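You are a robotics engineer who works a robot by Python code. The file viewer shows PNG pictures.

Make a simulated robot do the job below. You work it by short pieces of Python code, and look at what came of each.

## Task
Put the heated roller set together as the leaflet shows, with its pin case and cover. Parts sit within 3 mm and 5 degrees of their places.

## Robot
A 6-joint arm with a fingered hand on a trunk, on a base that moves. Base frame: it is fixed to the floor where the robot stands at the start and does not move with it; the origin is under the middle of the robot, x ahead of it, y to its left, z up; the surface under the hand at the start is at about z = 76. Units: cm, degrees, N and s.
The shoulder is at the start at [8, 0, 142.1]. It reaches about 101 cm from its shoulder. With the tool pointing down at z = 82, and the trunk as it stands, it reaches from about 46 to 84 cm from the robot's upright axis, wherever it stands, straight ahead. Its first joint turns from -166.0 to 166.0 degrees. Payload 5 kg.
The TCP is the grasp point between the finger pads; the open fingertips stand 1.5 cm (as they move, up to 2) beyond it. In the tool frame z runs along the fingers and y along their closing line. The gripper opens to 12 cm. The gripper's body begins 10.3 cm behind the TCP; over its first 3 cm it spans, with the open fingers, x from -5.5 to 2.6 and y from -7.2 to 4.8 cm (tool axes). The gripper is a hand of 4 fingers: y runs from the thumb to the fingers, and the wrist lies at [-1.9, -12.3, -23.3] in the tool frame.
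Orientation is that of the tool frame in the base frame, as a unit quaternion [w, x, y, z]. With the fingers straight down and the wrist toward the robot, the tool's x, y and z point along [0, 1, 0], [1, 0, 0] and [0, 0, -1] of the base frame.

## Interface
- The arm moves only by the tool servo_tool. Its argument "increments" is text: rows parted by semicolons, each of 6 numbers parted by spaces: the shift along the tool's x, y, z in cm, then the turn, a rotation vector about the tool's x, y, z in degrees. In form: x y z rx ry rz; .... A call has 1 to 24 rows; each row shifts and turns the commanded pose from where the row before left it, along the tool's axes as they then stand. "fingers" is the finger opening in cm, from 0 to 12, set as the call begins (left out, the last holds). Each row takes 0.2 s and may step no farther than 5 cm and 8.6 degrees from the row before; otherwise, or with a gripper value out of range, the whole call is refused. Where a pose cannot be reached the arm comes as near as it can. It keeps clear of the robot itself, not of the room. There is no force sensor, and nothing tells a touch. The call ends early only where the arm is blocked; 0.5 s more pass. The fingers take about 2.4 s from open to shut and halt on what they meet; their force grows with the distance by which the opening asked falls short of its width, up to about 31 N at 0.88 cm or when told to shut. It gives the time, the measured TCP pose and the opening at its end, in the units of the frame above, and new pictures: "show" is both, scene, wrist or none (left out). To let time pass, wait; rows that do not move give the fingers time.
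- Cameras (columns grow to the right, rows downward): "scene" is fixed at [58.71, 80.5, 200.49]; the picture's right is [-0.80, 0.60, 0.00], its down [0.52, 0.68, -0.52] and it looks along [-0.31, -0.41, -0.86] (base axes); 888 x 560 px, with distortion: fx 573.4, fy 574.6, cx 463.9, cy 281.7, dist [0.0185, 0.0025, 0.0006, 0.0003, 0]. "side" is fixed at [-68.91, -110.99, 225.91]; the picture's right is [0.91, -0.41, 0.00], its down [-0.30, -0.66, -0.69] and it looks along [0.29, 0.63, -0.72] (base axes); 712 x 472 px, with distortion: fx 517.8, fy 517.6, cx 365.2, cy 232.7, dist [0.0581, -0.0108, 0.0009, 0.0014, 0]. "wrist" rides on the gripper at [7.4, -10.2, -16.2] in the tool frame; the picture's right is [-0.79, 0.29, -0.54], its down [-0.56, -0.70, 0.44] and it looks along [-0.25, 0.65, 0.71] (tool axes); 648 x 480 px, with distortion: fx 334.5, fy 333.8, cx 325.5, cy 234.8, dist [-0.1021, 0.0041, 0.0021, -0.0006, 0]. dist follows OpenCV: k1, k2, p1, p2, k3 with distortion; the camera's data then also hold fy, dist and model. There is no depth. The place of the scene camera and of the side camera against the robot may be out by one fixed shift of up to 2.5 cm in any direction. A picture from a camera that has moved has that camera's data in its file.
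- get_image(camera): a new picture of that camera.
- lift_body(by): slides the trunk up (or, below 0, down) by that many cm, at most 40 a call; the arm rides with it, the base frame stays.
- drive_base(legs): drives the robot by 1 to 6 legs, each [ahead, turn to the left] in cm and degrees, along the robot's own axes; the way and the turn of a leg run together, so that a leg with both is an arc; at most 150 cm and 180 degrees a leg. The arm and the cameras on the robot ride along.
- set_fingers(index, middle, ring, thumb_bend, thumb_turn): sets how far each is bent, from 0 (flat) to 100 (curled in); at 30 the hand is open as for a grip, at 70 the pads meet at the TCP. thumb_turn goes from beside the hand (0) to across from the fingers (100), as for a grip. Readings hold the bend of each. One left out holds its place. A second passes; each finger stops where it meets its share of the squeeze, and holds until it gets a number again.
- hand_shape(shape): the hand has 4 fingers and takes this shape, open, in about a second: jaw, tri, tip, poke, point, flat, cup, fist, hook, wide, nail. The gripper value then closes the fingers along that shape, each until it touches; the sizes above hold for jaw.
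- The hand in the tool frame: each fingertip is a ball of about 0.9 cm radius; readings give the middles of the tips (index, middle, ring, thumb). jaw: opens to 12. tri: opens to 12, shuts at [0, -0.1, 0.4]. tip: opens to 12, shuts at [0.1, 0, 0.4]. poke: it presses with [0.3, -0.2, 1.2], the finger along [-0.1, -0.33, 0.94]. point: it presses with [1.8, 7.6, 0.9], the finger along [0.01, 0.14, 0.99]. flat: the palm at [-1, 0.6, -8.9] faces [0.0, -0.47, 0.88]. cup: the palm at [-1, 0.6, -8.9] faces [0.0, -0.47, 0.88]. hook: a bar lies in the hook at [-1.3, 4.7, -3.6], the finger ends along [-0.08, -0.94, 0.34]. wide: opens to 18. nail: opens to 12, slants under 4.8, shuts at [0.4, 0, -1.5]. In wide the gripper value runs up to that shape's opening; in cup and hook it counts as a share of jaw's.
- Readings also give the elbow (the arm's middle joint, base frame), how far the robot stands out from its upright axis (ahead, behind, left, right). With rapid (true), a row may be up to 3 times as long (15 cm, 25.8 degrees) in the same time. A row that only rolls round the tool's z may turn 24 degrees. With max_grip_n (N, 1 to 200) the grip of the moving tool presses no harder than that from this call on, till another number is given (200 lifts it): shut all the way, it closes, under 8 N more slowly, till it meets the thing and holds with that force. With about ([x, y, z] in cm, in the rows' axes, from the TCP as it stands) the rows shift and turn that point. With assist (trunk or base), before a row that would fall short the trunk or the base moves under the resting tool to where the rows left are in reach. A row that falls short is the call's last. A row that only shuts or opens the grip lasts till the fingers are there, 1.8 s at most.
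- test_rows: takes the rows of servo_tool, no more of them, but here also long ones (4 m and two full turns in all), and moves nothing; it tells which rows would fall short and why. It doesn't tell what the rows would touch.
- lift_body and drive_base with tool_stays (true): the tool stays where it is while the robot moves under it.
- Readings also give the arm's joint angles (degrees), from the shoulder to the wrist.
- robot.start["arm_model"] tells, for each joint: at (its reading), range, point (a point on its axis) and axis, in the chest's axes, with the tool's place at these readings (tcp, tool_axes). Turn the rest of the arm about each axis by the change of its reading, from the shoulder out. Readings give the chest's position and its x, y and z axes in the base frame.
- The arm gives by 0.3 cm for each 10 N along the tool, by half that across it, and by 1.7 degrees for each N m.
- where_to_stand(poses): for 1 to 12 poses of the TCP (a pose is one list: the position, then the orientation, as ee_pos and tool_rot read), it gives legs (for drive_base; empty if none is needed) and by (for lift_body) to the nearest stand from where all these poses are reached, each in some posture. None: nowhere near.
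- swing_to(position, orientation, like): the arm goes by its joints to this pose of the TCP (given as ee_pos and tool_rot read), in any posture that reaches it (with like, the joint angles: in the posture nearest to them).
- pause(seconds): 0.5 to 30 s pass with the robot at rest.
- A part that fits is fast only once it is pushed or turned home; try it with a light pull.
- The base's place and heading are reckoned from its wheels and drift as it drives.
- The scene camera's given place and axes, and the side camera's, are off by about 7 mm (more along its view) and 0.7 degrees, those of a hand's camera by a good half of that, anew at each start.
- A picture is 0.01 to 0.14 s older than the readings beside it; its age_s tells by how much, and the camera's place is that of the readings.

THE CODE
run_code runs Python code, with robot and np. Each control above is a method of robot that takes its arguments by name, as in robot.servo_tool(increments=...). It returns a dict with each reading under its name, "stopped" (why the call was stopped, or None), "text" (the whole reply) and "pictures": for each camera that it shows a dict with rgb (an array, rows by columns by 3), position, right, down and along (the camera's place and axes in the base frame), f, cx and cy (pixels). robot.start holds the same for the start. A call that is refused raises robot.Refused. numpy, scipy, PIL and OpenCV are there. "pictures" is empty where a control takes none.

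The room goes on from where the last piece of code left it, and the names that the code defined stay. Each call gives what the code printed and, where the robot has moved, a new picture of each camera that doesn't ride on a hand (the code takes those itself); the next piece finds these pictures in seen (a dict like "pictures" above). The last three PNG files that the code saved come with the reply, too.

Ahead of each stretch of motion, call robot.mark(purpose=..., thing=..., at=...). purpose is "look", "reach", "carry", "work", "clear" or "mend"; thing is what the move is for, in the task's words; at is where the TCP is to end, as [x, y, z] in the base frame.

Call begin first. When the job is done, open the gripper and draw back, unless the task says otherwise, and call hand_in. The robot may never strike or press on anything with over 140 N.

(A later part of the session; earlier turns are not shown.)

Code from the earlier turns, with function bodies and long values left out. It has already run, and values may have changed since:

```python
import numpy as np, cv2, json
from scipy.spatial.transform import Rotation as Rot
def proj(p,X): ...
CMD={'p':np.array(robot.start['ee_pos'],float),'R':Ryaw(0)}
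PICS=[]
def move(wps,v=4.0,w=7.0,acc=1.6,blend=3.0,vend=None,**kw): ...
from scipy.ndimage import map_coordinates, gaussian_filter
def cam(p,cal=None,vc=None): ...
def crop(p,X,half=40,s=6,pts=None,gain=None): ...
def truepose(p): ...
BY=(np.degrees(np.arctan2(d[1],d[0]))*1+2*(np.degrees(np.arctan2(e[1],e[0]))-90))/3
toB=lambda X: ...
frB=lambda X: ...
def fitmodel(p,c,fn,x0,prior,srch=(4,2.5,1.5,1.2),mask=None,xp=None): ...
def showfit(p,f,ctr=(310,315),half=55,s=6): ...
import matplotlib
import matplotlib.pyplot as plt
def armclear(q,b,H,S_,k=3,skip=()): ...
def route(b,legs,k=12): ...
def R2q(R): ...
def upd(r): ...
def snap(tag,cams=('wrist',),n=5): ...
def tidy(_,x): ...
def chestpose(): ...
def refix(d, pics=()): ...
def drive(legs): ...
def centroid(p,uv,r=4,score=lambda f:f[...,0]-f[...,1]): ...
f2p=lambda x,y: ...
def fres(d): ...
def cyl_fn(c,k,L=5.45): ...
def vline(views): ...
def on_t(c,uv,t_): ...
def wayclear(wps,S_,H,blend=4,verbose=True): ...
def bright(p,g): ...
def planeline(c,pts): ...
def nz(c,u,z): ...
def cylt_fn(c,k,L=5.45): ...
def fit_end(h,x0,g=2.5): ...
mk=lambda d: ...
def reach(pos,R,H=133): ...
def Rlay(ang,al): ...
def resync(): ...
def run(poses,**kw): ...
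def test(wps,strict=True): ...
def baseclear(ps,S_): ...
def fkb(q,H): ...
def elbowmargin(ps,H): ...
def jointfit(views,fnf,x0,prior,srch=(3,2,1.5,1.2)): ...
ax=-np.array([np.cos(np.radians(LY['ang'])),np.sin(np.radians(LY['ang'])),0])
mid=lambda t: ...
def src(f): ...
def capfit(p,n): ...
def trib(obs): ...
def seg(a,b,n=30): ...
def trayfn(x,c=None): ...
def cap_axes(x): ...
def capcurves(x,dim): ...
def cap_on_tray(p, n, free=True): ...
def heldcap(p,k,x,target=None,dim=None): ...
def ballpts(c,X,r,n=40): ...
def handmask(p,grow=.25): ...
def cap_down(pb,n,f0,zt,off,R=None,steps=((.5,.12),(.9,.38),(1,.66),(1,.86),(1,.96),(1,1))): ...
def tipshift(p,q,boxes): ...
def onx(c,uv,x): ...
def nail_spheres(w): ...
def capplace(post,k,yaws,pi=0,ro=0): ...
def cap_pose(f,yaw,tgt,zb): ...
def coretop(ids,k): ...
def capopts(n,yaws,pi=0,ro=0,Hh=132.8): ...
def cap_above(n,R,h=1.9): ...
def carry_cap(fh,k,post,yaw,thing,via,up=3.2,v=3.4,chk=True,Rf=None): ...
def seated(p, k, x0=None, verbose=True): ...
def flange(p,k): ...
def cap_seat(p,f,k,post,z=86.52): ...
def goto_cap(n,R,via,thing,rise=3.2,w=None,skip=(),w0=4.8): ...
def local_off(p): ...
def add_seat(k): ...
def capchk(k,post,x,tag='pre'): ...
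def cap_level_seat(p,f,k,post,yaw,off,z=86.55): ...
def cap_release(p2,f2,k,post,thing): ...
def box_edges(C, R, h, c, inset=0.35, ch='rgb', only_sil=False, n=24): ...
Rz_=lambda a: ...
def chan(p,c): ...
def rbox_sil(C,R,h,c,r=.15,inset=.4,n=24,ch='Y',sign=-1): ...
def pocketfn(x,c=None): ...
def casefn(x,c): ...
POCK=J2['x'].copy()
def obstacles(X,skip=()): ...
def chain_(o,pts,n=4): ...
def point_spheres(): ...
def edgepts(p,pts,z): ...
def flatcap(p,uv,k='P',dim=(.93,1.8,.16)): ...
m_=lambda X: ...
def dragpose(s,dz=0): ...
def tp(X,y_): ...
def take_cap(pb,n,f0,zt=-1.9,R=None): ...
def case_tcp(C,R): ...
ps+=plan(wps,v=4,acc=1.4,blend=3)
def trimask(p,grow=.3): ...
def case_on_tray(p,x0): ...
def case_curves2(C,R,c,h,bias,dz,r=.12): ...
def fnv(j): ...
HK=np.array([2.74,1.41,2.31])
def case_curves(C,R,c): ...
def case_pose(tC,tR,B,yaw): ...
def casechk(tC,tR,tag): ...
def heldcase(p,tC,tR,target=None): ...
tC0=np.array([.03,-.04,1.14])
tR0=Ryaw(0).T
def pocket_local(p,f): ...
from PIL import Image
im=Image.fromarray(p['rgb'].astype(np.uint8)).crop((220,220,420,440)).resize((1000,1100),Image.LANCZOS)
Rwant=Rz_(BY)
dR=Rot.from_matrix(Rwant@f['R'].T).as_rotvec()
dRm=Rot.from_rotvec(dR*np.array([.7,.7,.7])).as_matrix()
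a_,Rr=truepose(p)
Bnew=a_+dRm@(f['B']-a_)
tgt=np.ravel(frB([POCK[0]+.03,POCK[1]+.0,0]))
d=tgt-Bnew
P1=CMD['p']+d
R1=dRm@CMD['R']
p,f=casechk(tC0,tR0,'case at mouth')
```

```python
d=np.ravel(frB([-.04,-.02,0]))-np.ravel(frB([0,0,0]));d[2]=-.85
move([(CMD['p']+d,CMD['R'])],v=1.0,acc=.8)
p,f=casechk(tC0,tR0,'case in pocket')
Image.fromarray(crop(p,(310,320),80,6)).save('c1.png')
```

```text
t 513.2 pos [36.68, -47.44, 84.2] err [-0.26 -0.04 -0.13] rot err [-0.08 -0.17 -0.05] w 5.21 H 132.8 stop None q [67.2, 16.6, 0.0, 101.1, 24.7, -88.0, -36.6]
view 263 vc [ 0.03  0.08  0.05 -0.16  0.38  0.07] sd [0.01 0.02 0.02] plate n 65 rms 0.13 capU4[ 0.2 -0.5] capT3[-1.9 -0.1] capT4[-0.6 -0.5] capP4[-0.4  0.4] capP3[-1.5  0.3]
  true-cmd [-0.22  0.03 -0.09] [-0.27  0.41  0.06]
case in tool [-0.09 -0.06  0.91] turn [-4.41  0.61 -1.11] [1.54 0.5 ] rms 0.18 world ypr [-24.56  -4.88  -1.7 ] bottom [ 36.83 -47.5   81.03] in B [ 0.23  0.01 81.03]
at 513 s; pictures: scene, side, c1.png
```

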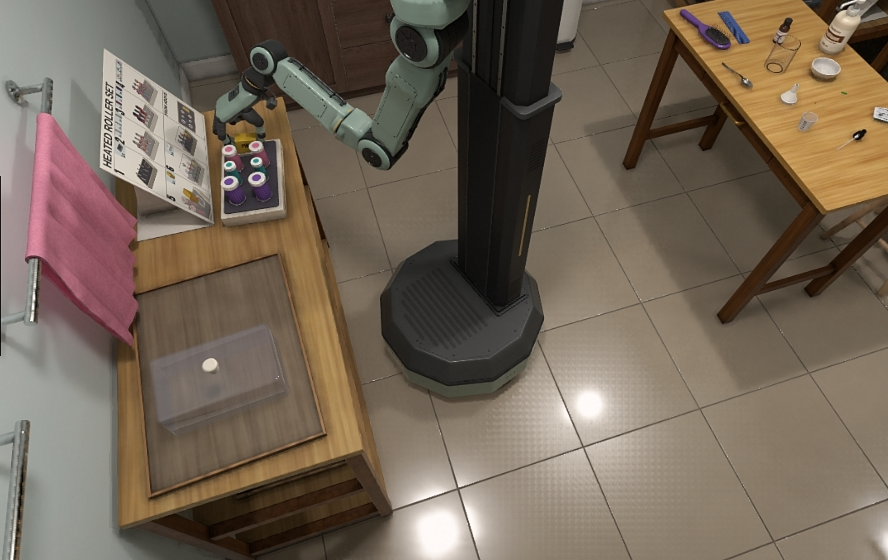

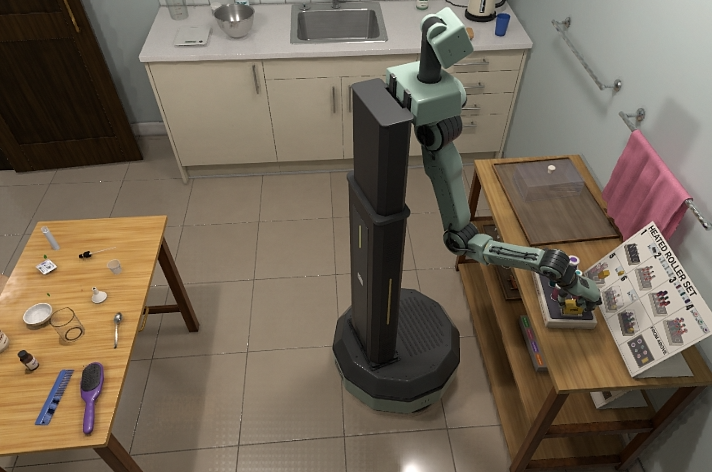

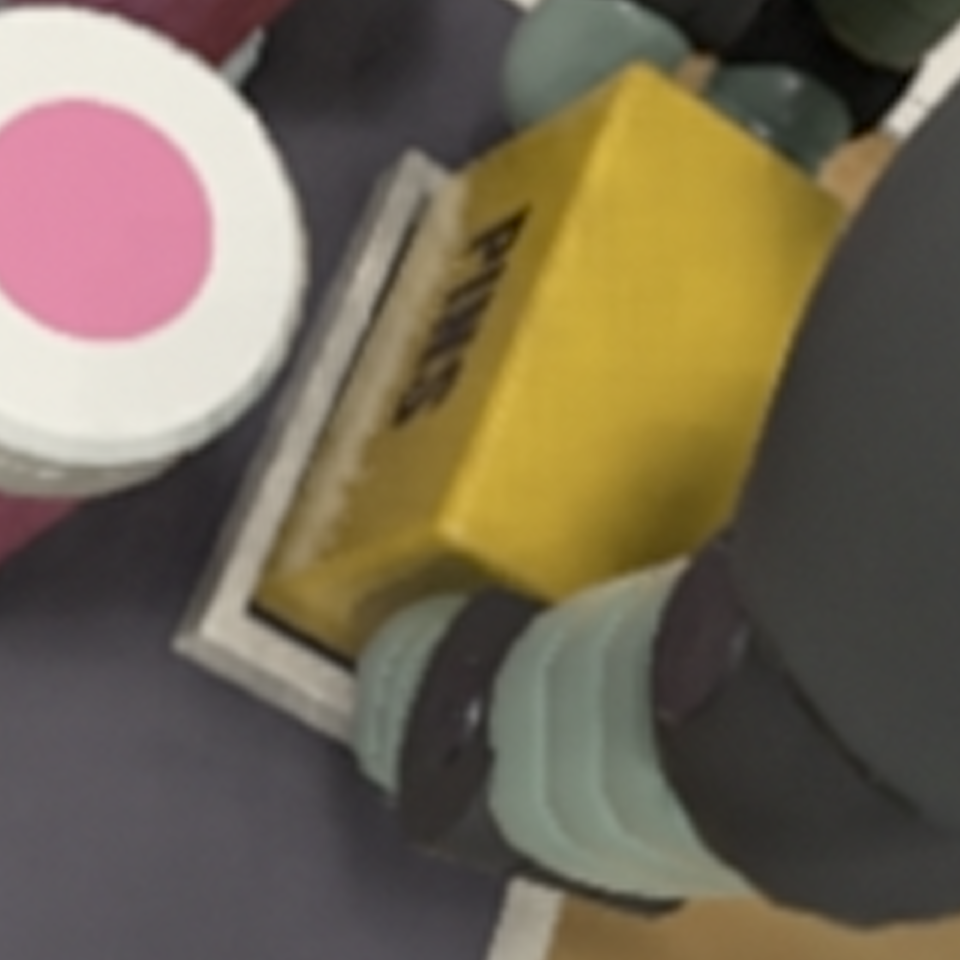

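```python
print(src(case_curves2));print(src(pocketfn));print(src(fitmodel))
f2=heldcase(p,f['tC'],f['tR'],True)
f3=heldcase(p,f2['tC'],f2['tR'],True)
g=pocket_local(p,f3)
Image.fromarray(crop(p,(310,315),70,8,[f3['E'],f3['M'],g['E'],g['M']])).save('c1.png')
Image.fromarray(crop(p,(290,320),45,12)).save('c2.png')
```

```text
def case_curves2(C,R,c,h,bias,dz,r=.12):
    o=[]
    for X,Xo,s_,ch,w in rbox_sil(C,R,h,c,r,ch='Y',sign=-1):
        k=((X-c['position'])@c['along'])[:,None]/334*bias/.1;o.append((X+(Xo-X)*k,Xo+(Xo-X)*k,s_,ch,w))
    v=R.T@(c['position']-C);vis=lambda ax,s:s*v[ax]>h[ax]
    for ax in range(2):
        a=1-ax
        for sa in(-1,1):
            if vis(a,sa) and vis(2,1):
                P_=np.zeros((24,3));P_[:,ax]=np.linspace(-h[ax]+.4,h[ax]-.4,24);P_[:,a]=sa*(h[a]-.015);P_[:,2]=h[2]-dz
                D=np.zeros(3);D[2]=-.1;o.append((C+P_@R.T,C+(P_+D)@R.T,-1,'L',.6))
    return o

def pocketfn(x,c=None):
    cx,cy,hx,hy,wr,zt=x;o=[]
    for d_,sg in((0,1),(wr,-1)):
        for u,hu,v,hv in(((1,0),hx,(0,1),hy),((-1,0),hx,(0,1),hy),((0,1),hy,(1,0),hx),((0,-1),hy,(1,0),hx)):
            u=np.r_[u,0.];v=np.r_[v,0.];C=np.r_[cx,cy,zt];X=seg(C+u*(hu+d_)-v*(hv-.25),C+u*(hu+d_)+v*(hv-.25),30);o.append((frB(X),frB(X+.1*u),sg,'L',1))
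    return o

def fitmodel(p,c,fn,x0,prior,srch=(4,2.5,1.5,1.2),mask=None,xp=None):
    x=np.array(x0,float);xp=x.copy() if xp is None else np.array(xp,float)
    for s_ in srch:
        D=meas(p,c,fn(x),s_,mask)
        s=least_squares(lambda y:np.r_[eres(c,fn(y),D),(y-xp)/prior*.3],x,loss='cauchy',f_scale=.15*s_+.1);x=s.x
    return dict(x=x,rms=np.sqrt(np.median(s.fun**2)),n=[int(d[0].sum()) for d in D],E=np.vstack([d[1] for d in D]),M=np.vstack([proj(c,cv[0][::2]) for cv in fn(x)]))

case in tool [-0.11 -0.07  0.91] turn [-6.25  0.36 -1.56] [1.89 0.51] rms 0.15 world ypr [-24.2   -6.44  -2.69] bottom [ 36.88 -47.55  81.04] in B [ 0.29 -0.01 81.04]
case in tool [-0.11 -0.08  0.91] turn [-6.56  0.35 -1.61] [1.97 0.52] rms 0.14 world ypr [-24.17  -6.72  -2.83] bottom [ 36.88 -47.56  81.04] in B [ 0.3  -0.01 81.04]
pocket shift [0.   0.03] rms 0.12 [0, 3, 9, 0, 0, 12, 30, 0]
at 513 s; pictures: c1.png, c2.png
```

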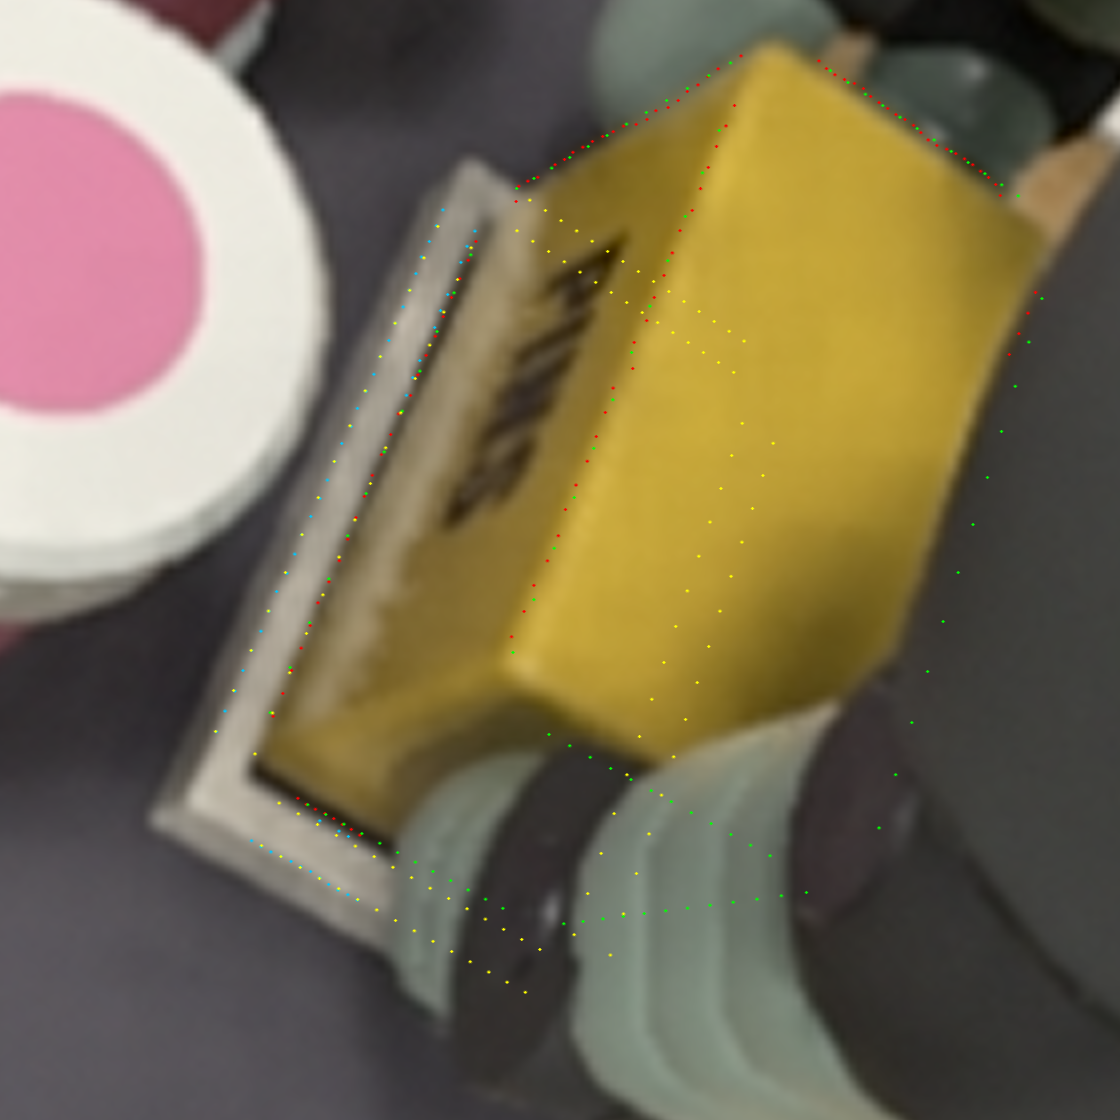

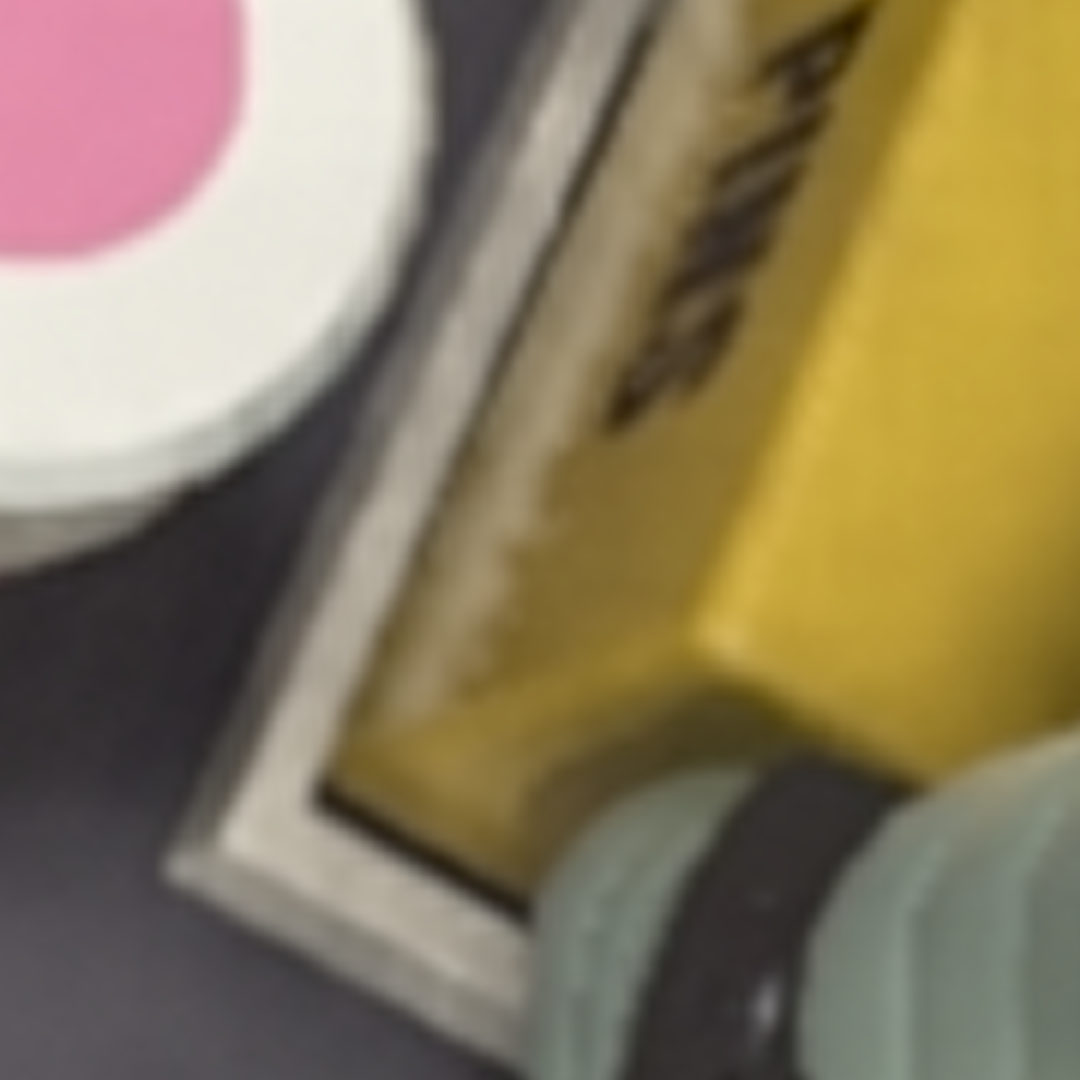

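```python
ex=np.ravel(frB([1,0,0]))-np.ravel(frB([0,0,0]));ey=np.ravel(frB([0,1,0]))-np.ravel(frB([0,0,0]))
P0=CMD['p'].copy();R0_=CMD['R'].copy()
robot.mark(purpose='mend',thing='pin case',at=tidy(0,P0-.22*ex+[0,0,.55]))
run([(P0+[0,0,.25],R0_),(P0+[0,0,.5]-.03*ex,R0_),(P0+[0,0,.58]-.13*ex,R0_),(P0+[0,0,.58]-.22*ex,R0_)])
p,f=casechk(f3['tC'],f3['tR'],'case eased up')
f=heldcase(p,f['tC'],f['tR'],True);g=pocket_local(p,f)
Image.fromarray(crop(p,(310,315),70,8,[f['E'],f['M'],g['E'],g['M']])).save('c1.png')
```

```text
t 514.2 pos [36.49, -47.43, 84.57] err [-0.25 -0.12 -0.34] rot err [-0.04 -0.01 -0.05] w 5.22 H 132.79 stop None q [67.4, 16.6, 0.0, 101.8, 24.7, -88.8, -36.3]
view 264 vc [ 0.1   0.09 -0.09 -0.16  0.5  -0.01] sd [0.01 0.02 0.03] plate n 64 rms 0.11 capU4[ 0.2 -0.3] capT3[-1.8 -0. ] capT4[-0.5 -0.4] capP4[-0.3  0.5] capP3[-1.4  0.2]
  true-cmd [-0.17  0.01 -0.32] [-0.15  0.48  0.03]
case in tool [-0.01 -0.06  0.91] turn [-3.42  1.4  -0.03] [1.36 0.36] rms 0.16 world ypr [-25.62  -4.24  -0.48] bottom [ 36.68 -47.31  81.37] in B [ 0.01  0.12 81.37]
case in tool [-0.01 -0.06  0.9 ] turn [-3.26  1.39  0.01] [1.33 0.35] rms 0.15 world ypr [-25.67  -4.09  -0.42] bottom [ 36.68 -47.3   81.37] in B [ 0.    0.13 81.37]
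pocket shift [-0.01  0.04] rms 0.08 [0, 0, 8, 0, 0, 12, 30, 0]
at 514 s; pictures: scene, side, c1.png
```

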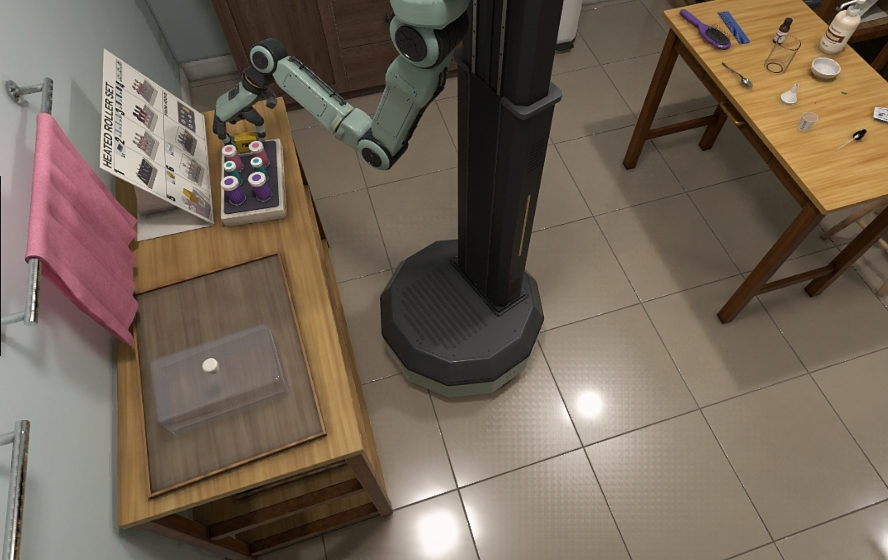

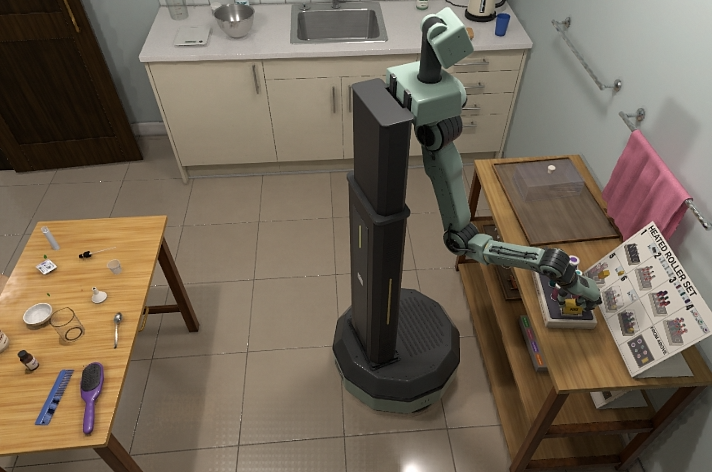

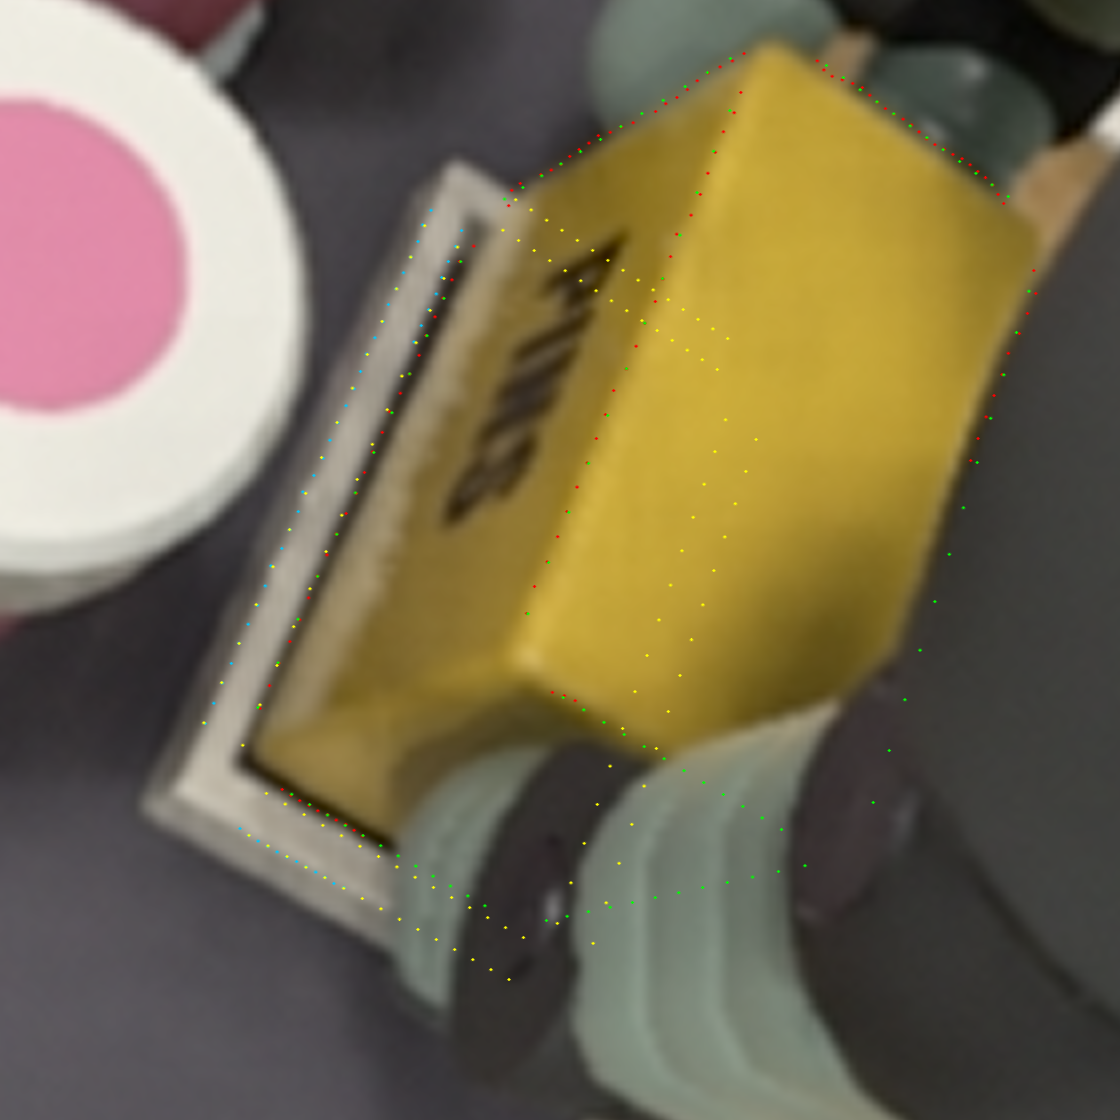

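```python
import matplotlib;matplotlib.use('Agg');import matplotlib.pyplot as plt
from scipy.ndimage import map_coordinates
print(type(PICS),len(PICS))
ps=[q for q in (PICS.values() if isinstance(PICS,dict) else PICS) if q.get('cam')=='wrist'][-3:]
fig,ax=plt.subplots(3,1,figsize=(11,12))
for q in ps:
    c=cam(q);s=np.linspace(-3.8,-1.8,101);A=0
    for yy in np.linspace(.55,1.05,9):
        X=frB(np.c_[POCK[0]+s,np.full(101,POCK[1]+yy),np.full(101,POCK[5])]);uv=proj(c,X)
        A=A+np.stack([map_coordinates(q['f32'][...,k],[uv[:,1],uv[:,0]],order=3) for k in range(3)],1)/9
    ax[0].plot(s,A[:,0],label=str(q.get('id'))+q.get('tag',''));ax[0].plot(s,A[:,2],':',color=ax[0].lines[-1].get_color())
    for j,(x0,x1) in enumerate(((-2.3,-1.5),(1.4,2.2))):
        s=np.linspace(2.4,.4,101);A=0
        for xx in np.linspace(x0,x1,9):
            X=frB(np.c_[np.full(101,POCK[0]+xx),POCK[1]+s,np.full(101,POCK[5])]);uv=proj(c,X)
            A=A+np.stack([map_coordinates(q['f32'][...,k],[uv[:,1],uv[:,0]],order=3) for k in range(3)],1)/9
        ax[1+j].plot(s,A[:,0]);ax[1+j].plot(s,A[:,2],':',color=ax[1+j].lines[-1].get_color())
    print(np.ravel(toB(c['position']))-np.r_[POCK[:2],POCK[5]])
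ax[0].legend()
for a in ax:a.grid()
plt.savefig('c1.png',dpi=90)
```

```text
Traceback (most recent call last):
  File "code250", line 1, in <module>
    import matplotlib;matplotlib.use('Agg');import matplotlib.pyplot as plt
    ^^^^^^^^^^^^^^^^^
ModuleNotFoundError: No module named 'matplotlib'
at 514 s; pictures: none, as the robot has not moved
```

```python
from scipy.ndimage import map_coordinates
print(type(PICS),len(PICS))
ps=[q for q in (PICS.values() if isinstance(PICS,dict) else PICS) if q.get('cam')=='wrist'][-3:]
def plot(curves,xr,yr,W=1000,Hh=380,step=.1):
    im=np.full((Hh,W,3),255,np.uint8);fx=lambda x:(np.asarray(x)-xr[0])/(xr[1]-xr[0])*W;fy=lambda y:Hh-(np.asarray(y)-yr[0])/(yr[1]-yr[0])*Hh
    for x in np.arange(min(xr),max(xr)+1e-6,step):
        cv2.line(im,(int(fx(x)),0),(int(fx(x)),Hh),(225,225,225),1);cv2.putText(im,'%.1f'%x,(int(fx(x))-12,Hh-4),0,.38,(0,0,0),1)
    for x,y,col,t in curves: cv2.polylines(im,[np.c_[fx(x),fy(y)].astype(np.int32)],False,col,t,cv2.LINE_AA)
    return im
cs=[[],[],[]];cols=[(220,0,0),(0,160,0),(0,0,230)]
for q,col in zip(ps,cols):
    c=cam(q);s=np.linspace(-3.8,-1.8,101);A=0
    for yy in np.linspace(.55,1.05,9):
        X=frB(np.c_[POCK[0]+s,np.full(101,POCK[1]+yy),np.full(101,POCK[5])]);uv=proj(c,X)
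        A=A+np.stack([map_coordinates(q['f32'][...,k],[uv[:,1],uv[:,0]],order=3) for k in range(3)],1)/9
    cs[0]+=[(s,A[:,0],col,2),(s,A[:,2],col,1)]
    for j,(x0,x1) in enumerate(((-2.3,-1.5),(1.4,2.2))):
        s=np.linspace(2.4,.4,101);A=0
        for xx in np.linspace(x0,x1,9):
            X=frB(np.c_[np.full(101,POCK[0]+xx),POCK[1]+s,np.full(101,POCK[5])]);uv=proj(c,X)
            A=A+np.stack([map_coordinates(q['f32'][...,k],[uv[:,1],uv[:,0]],order=3) for k in range(3)],1)/9
        cs[1+j]+=[(s,A[:,0],col,2),(s,A[:,2],col,1)]
    print(q.get('id'),q.get('tag'),np.ravel(toB(c['position']))-np.r_[POCK[:2],POCK[5]])
Image.fromarray(np.vstack([plot(cs[0],(-3.8,-1.8),(0,130)),plot(cs[1],(2.4,.4),(0,130)),plot(cs[2],(2.4,.4),(0,130))])).save('c1.png')
```

```text
<class 'list'> 265
262 case at mouth [-10.7    7.79  20.11]
263 case in pocket [-10.84   7.82  19.4 ]
264 case eased up [-10.97   7.8   19.78]
at 514 s; pictures: c1.png
```

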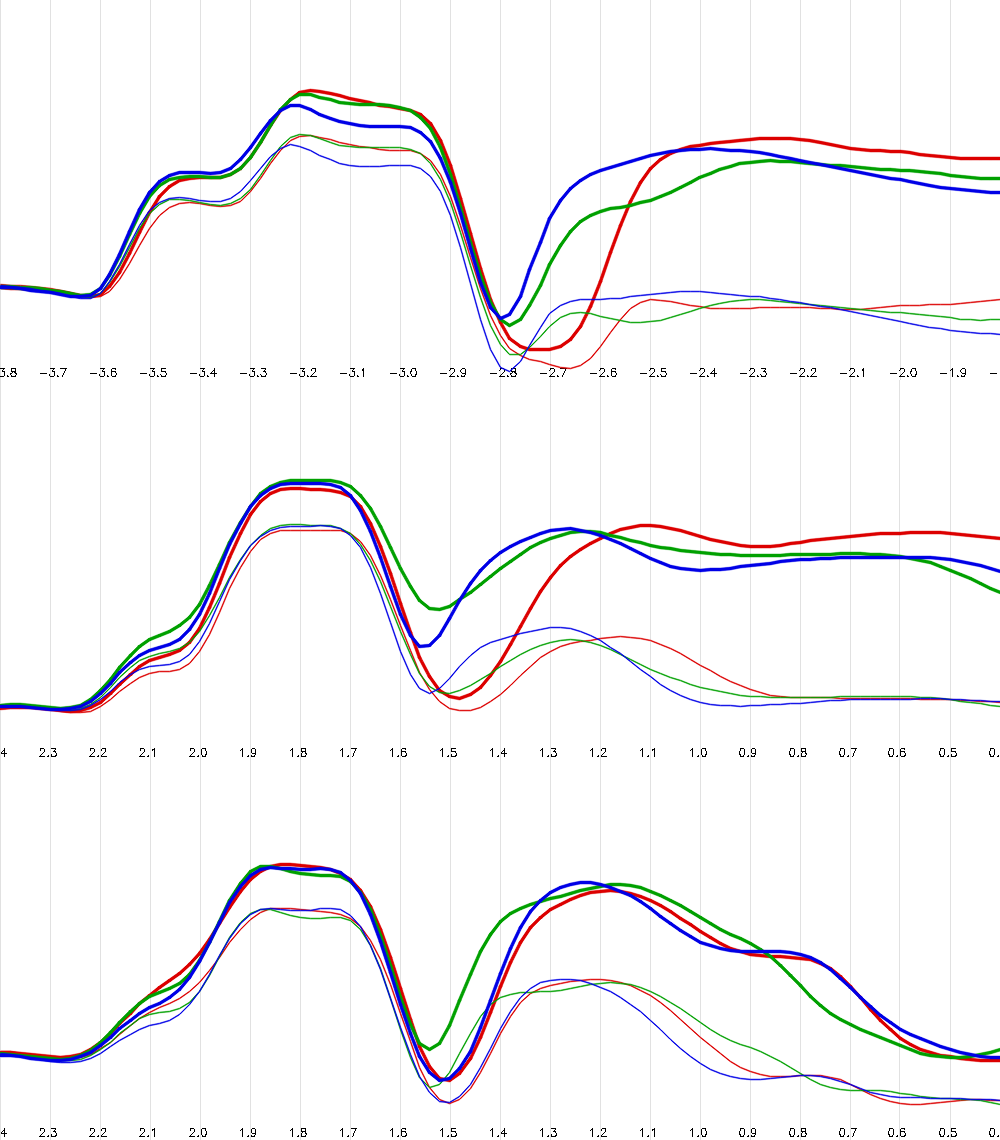

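```python
def gapprof(qs):
    cs=[[],[],[]];cols=[(220,0,0),(0,160,0),(0,0,230),(0,0,0)]
    for q,col in zip(qs,cols):
        c=cam(q);s=np.linspace(-3.8,-1.8,101);A=0
        for yy in np.linspace(.55,1.05,9):
            uv=proj(c,frB(np.c_[POCK[0]+s,np.full(101,POCK[1]+yy),np.full(101,POCK[5])]))
            A=A+np.stack([map_coordinates(q['f32'][...,k],[uv[:,1],uv[:,0]],order=3) for k in range(3)],1)/9
        cs[0]+=[(s,A[:,0],col,2),(s,A[:,2],col,1)]
        for j,(x0,x1) in enumerate(((-2.3,-1.5),(1.4,2.2))):
            s=np.linspace(2.4,.4,101);A=0
            for xx in np.linspace(x0,x1,9):
                uv=proj(c,frB(np.c_[np.full(101,POCK[0]+xx),POCK[1]+s,np.full(101,POCK[5])]))
                A=A+np.stack([map_coordinates(q['f32'][...,k],[uv[:,1],uv[:,0]],order=3) for k in range(3)],1)/9
            cs[1+j]+=[(s,A[:,0],col,2),(s,A[:,2],col,1)]
    return np.vstack([plot(cs[0],(-3.8,-1.8),(0,130),Hh=260),plot(cs[1],(2.4,.4),(0,130),Hh=260),plot(cs[2],(2.4,.4),(0,130),Hh=260)])
pprev=p;fprev=f
P0=CMD['p'].copy();R0_=CMD['R'].copy()
a_,Rr=truepose(p);piv=f['B']-f['R'][:,0]*HK[0]-(a_-P0)
def tiltpose(deg,dx,dz):
    Q=Rot.from_rotvec(np.radians(deg)*ey).as_matrix();return piv+Q@(P0-piv)+dx*ex+[0,0,dz],Q@R0_
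robot.mark(purpose='carry',thing='pin case',at=tidy(0,tiltpose(3,-.2,-.75)[0]))
run([tiltpose(0,-.08,-.08),tiltpose(0,-.18,-.14),tiltpose(.8,-.22,-.18),tiltpose(1.8,-.22,-.22),tiltpose(2.6,-.2,-.3),tiltpose(3,-.18,-.4)])
p,f=casechk(fprev['tC'],fprev['tR'],'case levelled')
f=heldcase(p,f['tC'],f['tR'],True)
Image.fromarray(crop(p,(310,315),70,8,[f['E'],f['M']])).save('c1.png');Image.fromarray(gapprof([pprev,p])).save('c2.png')
```

```text
t 515.5 pos [36.53, -47.21, 83.97] err [-0.2   0.09 -0.39] rot err [-0.1   0.25 -0.04] w 5.19 H 132.79 stop None q [66.3, 17.8, 0.0, 100.2, 22.4, -90.5, -35.7]
view 265 vc [-0.   -0.01  0.01 -0.21  0.32  0.08] sd [0.01 0.02 0.02] plate n 69 rms 0.07 capU4[ 0.4 -0.4] capT3[-1.6 -0. ] capT4[-0.3 -0.4] capP4[-0.2  0.6] capP3[-1.2  0.2]
  true-cmd [-0.17  0.05 -0.3 ] [-0.26  0.5   0.08]
case in tool [-0.06  0.12  0.91] turn [-4.45  0.99 -0.77] [0.06 0.41] rms 0.15 world ypr [-24.86  -2.28  -0.08] bottom [ 36.7  -47.34  80.85] in B [ 0.04  0.1  80.85]
case in tool [-0.06  0.12  0.91] turn [-4.47  0.98 -0.78] [0.06 0.41] rms 0.15 world ypr [-24.86  -2.29  -0.09] bottom [ 36.7  -47.34  80.85] in B [ 0.04  0.1  80.85]
at 516 s; pictures: scene, side, c1.png, c2.png
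```

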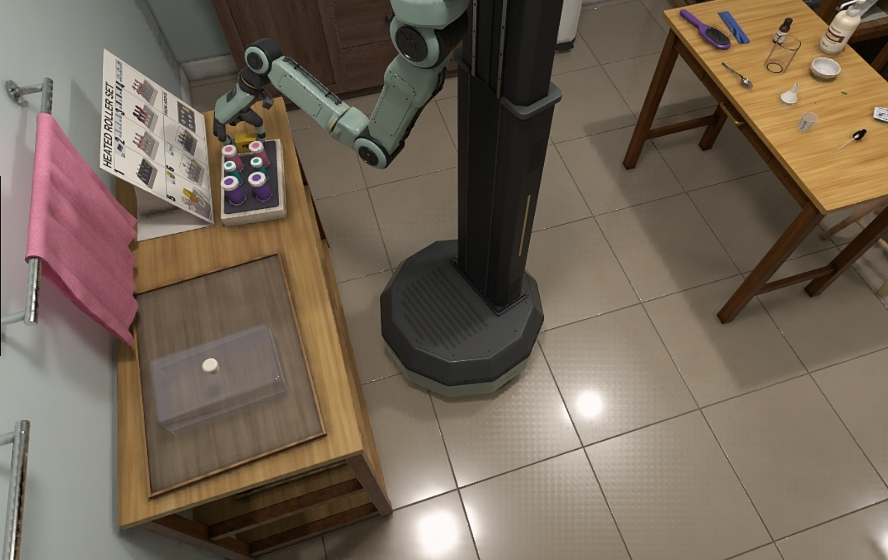

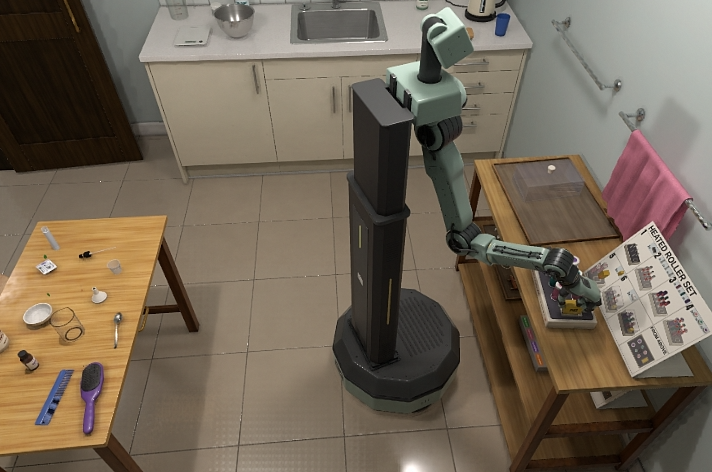

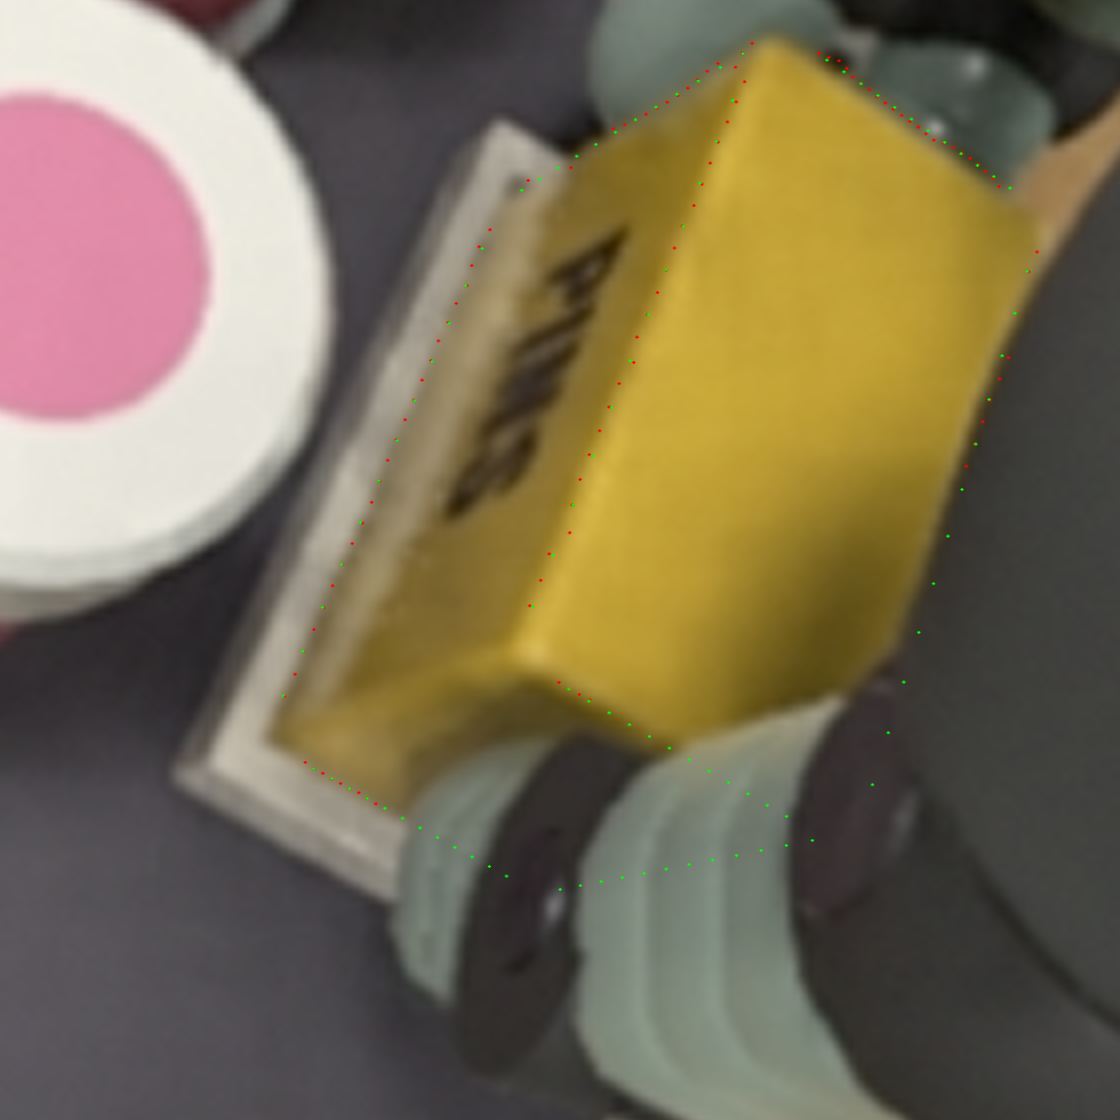

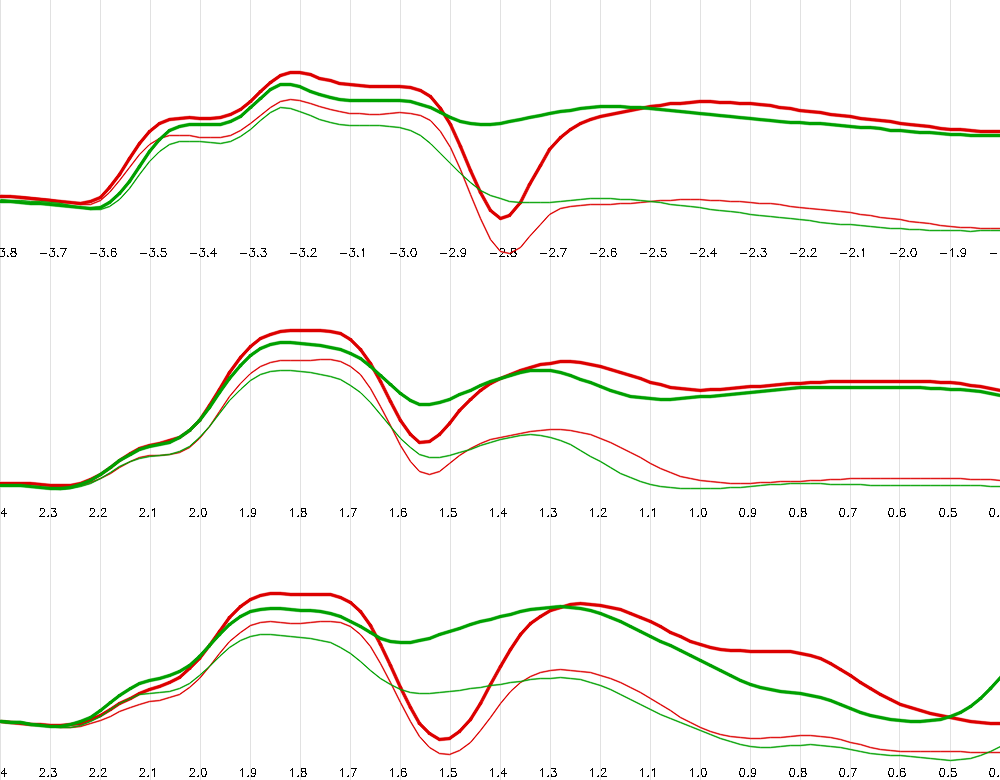

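```python
pprev=p;fprev=f
run([tiltpose(3.3,-.17,-.52),tiltpose(3.6,-.16,-.68),tiltpose(3.8,-.15,-.84),tiltpose(3.8,-.15,-.95)])
p,f=casechk(fprev['tC'],fprev['tR'],'case down')
Image.fromarray(np.hstack([crop(pprev,(310,315),65,5),crop(p,(310,315),65,5)])).save('c1.png')
Image.fromarray(crop(p,(310,315),70,8,[f['E'],f['M']])).save('c2.png')
```

```text
t 516.5 pos [36.63, -47.32, 83.69] err [-0.17  0.02 -0.08] rot err [-0.14  0.53 -0.03] w 5.27 H 132.8 stop None q [65.8, 18.2, 0.0, 99.3, 21.3, -90.6, -35.6]
view 266 vc [ 0.05  0.19 -0.1  -0.29  0.25  0.06] sd [0.01 0.01 0.02] plate n 67 rms 0.10 capU4[ 0.5 -0.2] capT3[-1.4 -0.1] capT4[-0.4 -0.3] capP4[-0.3  0.7] capP3[-1.2  0.1]
  true-cmd [-0.16  0.03 -0.08] [-0.48  0.89  0.1 ]
case in tool [-0.12  0.21  0.91] turn [-4.59 -1.12 -0.21] [0.19 0.28] rms 0.11 world ypr [-25.35  -0.38  -1.93] bottom [ 36.74 -47.56  80.47] in B [ 0.17 -0.08 80.47]
at 517 s; pictures: scene, side, c1.png, c2.png
```

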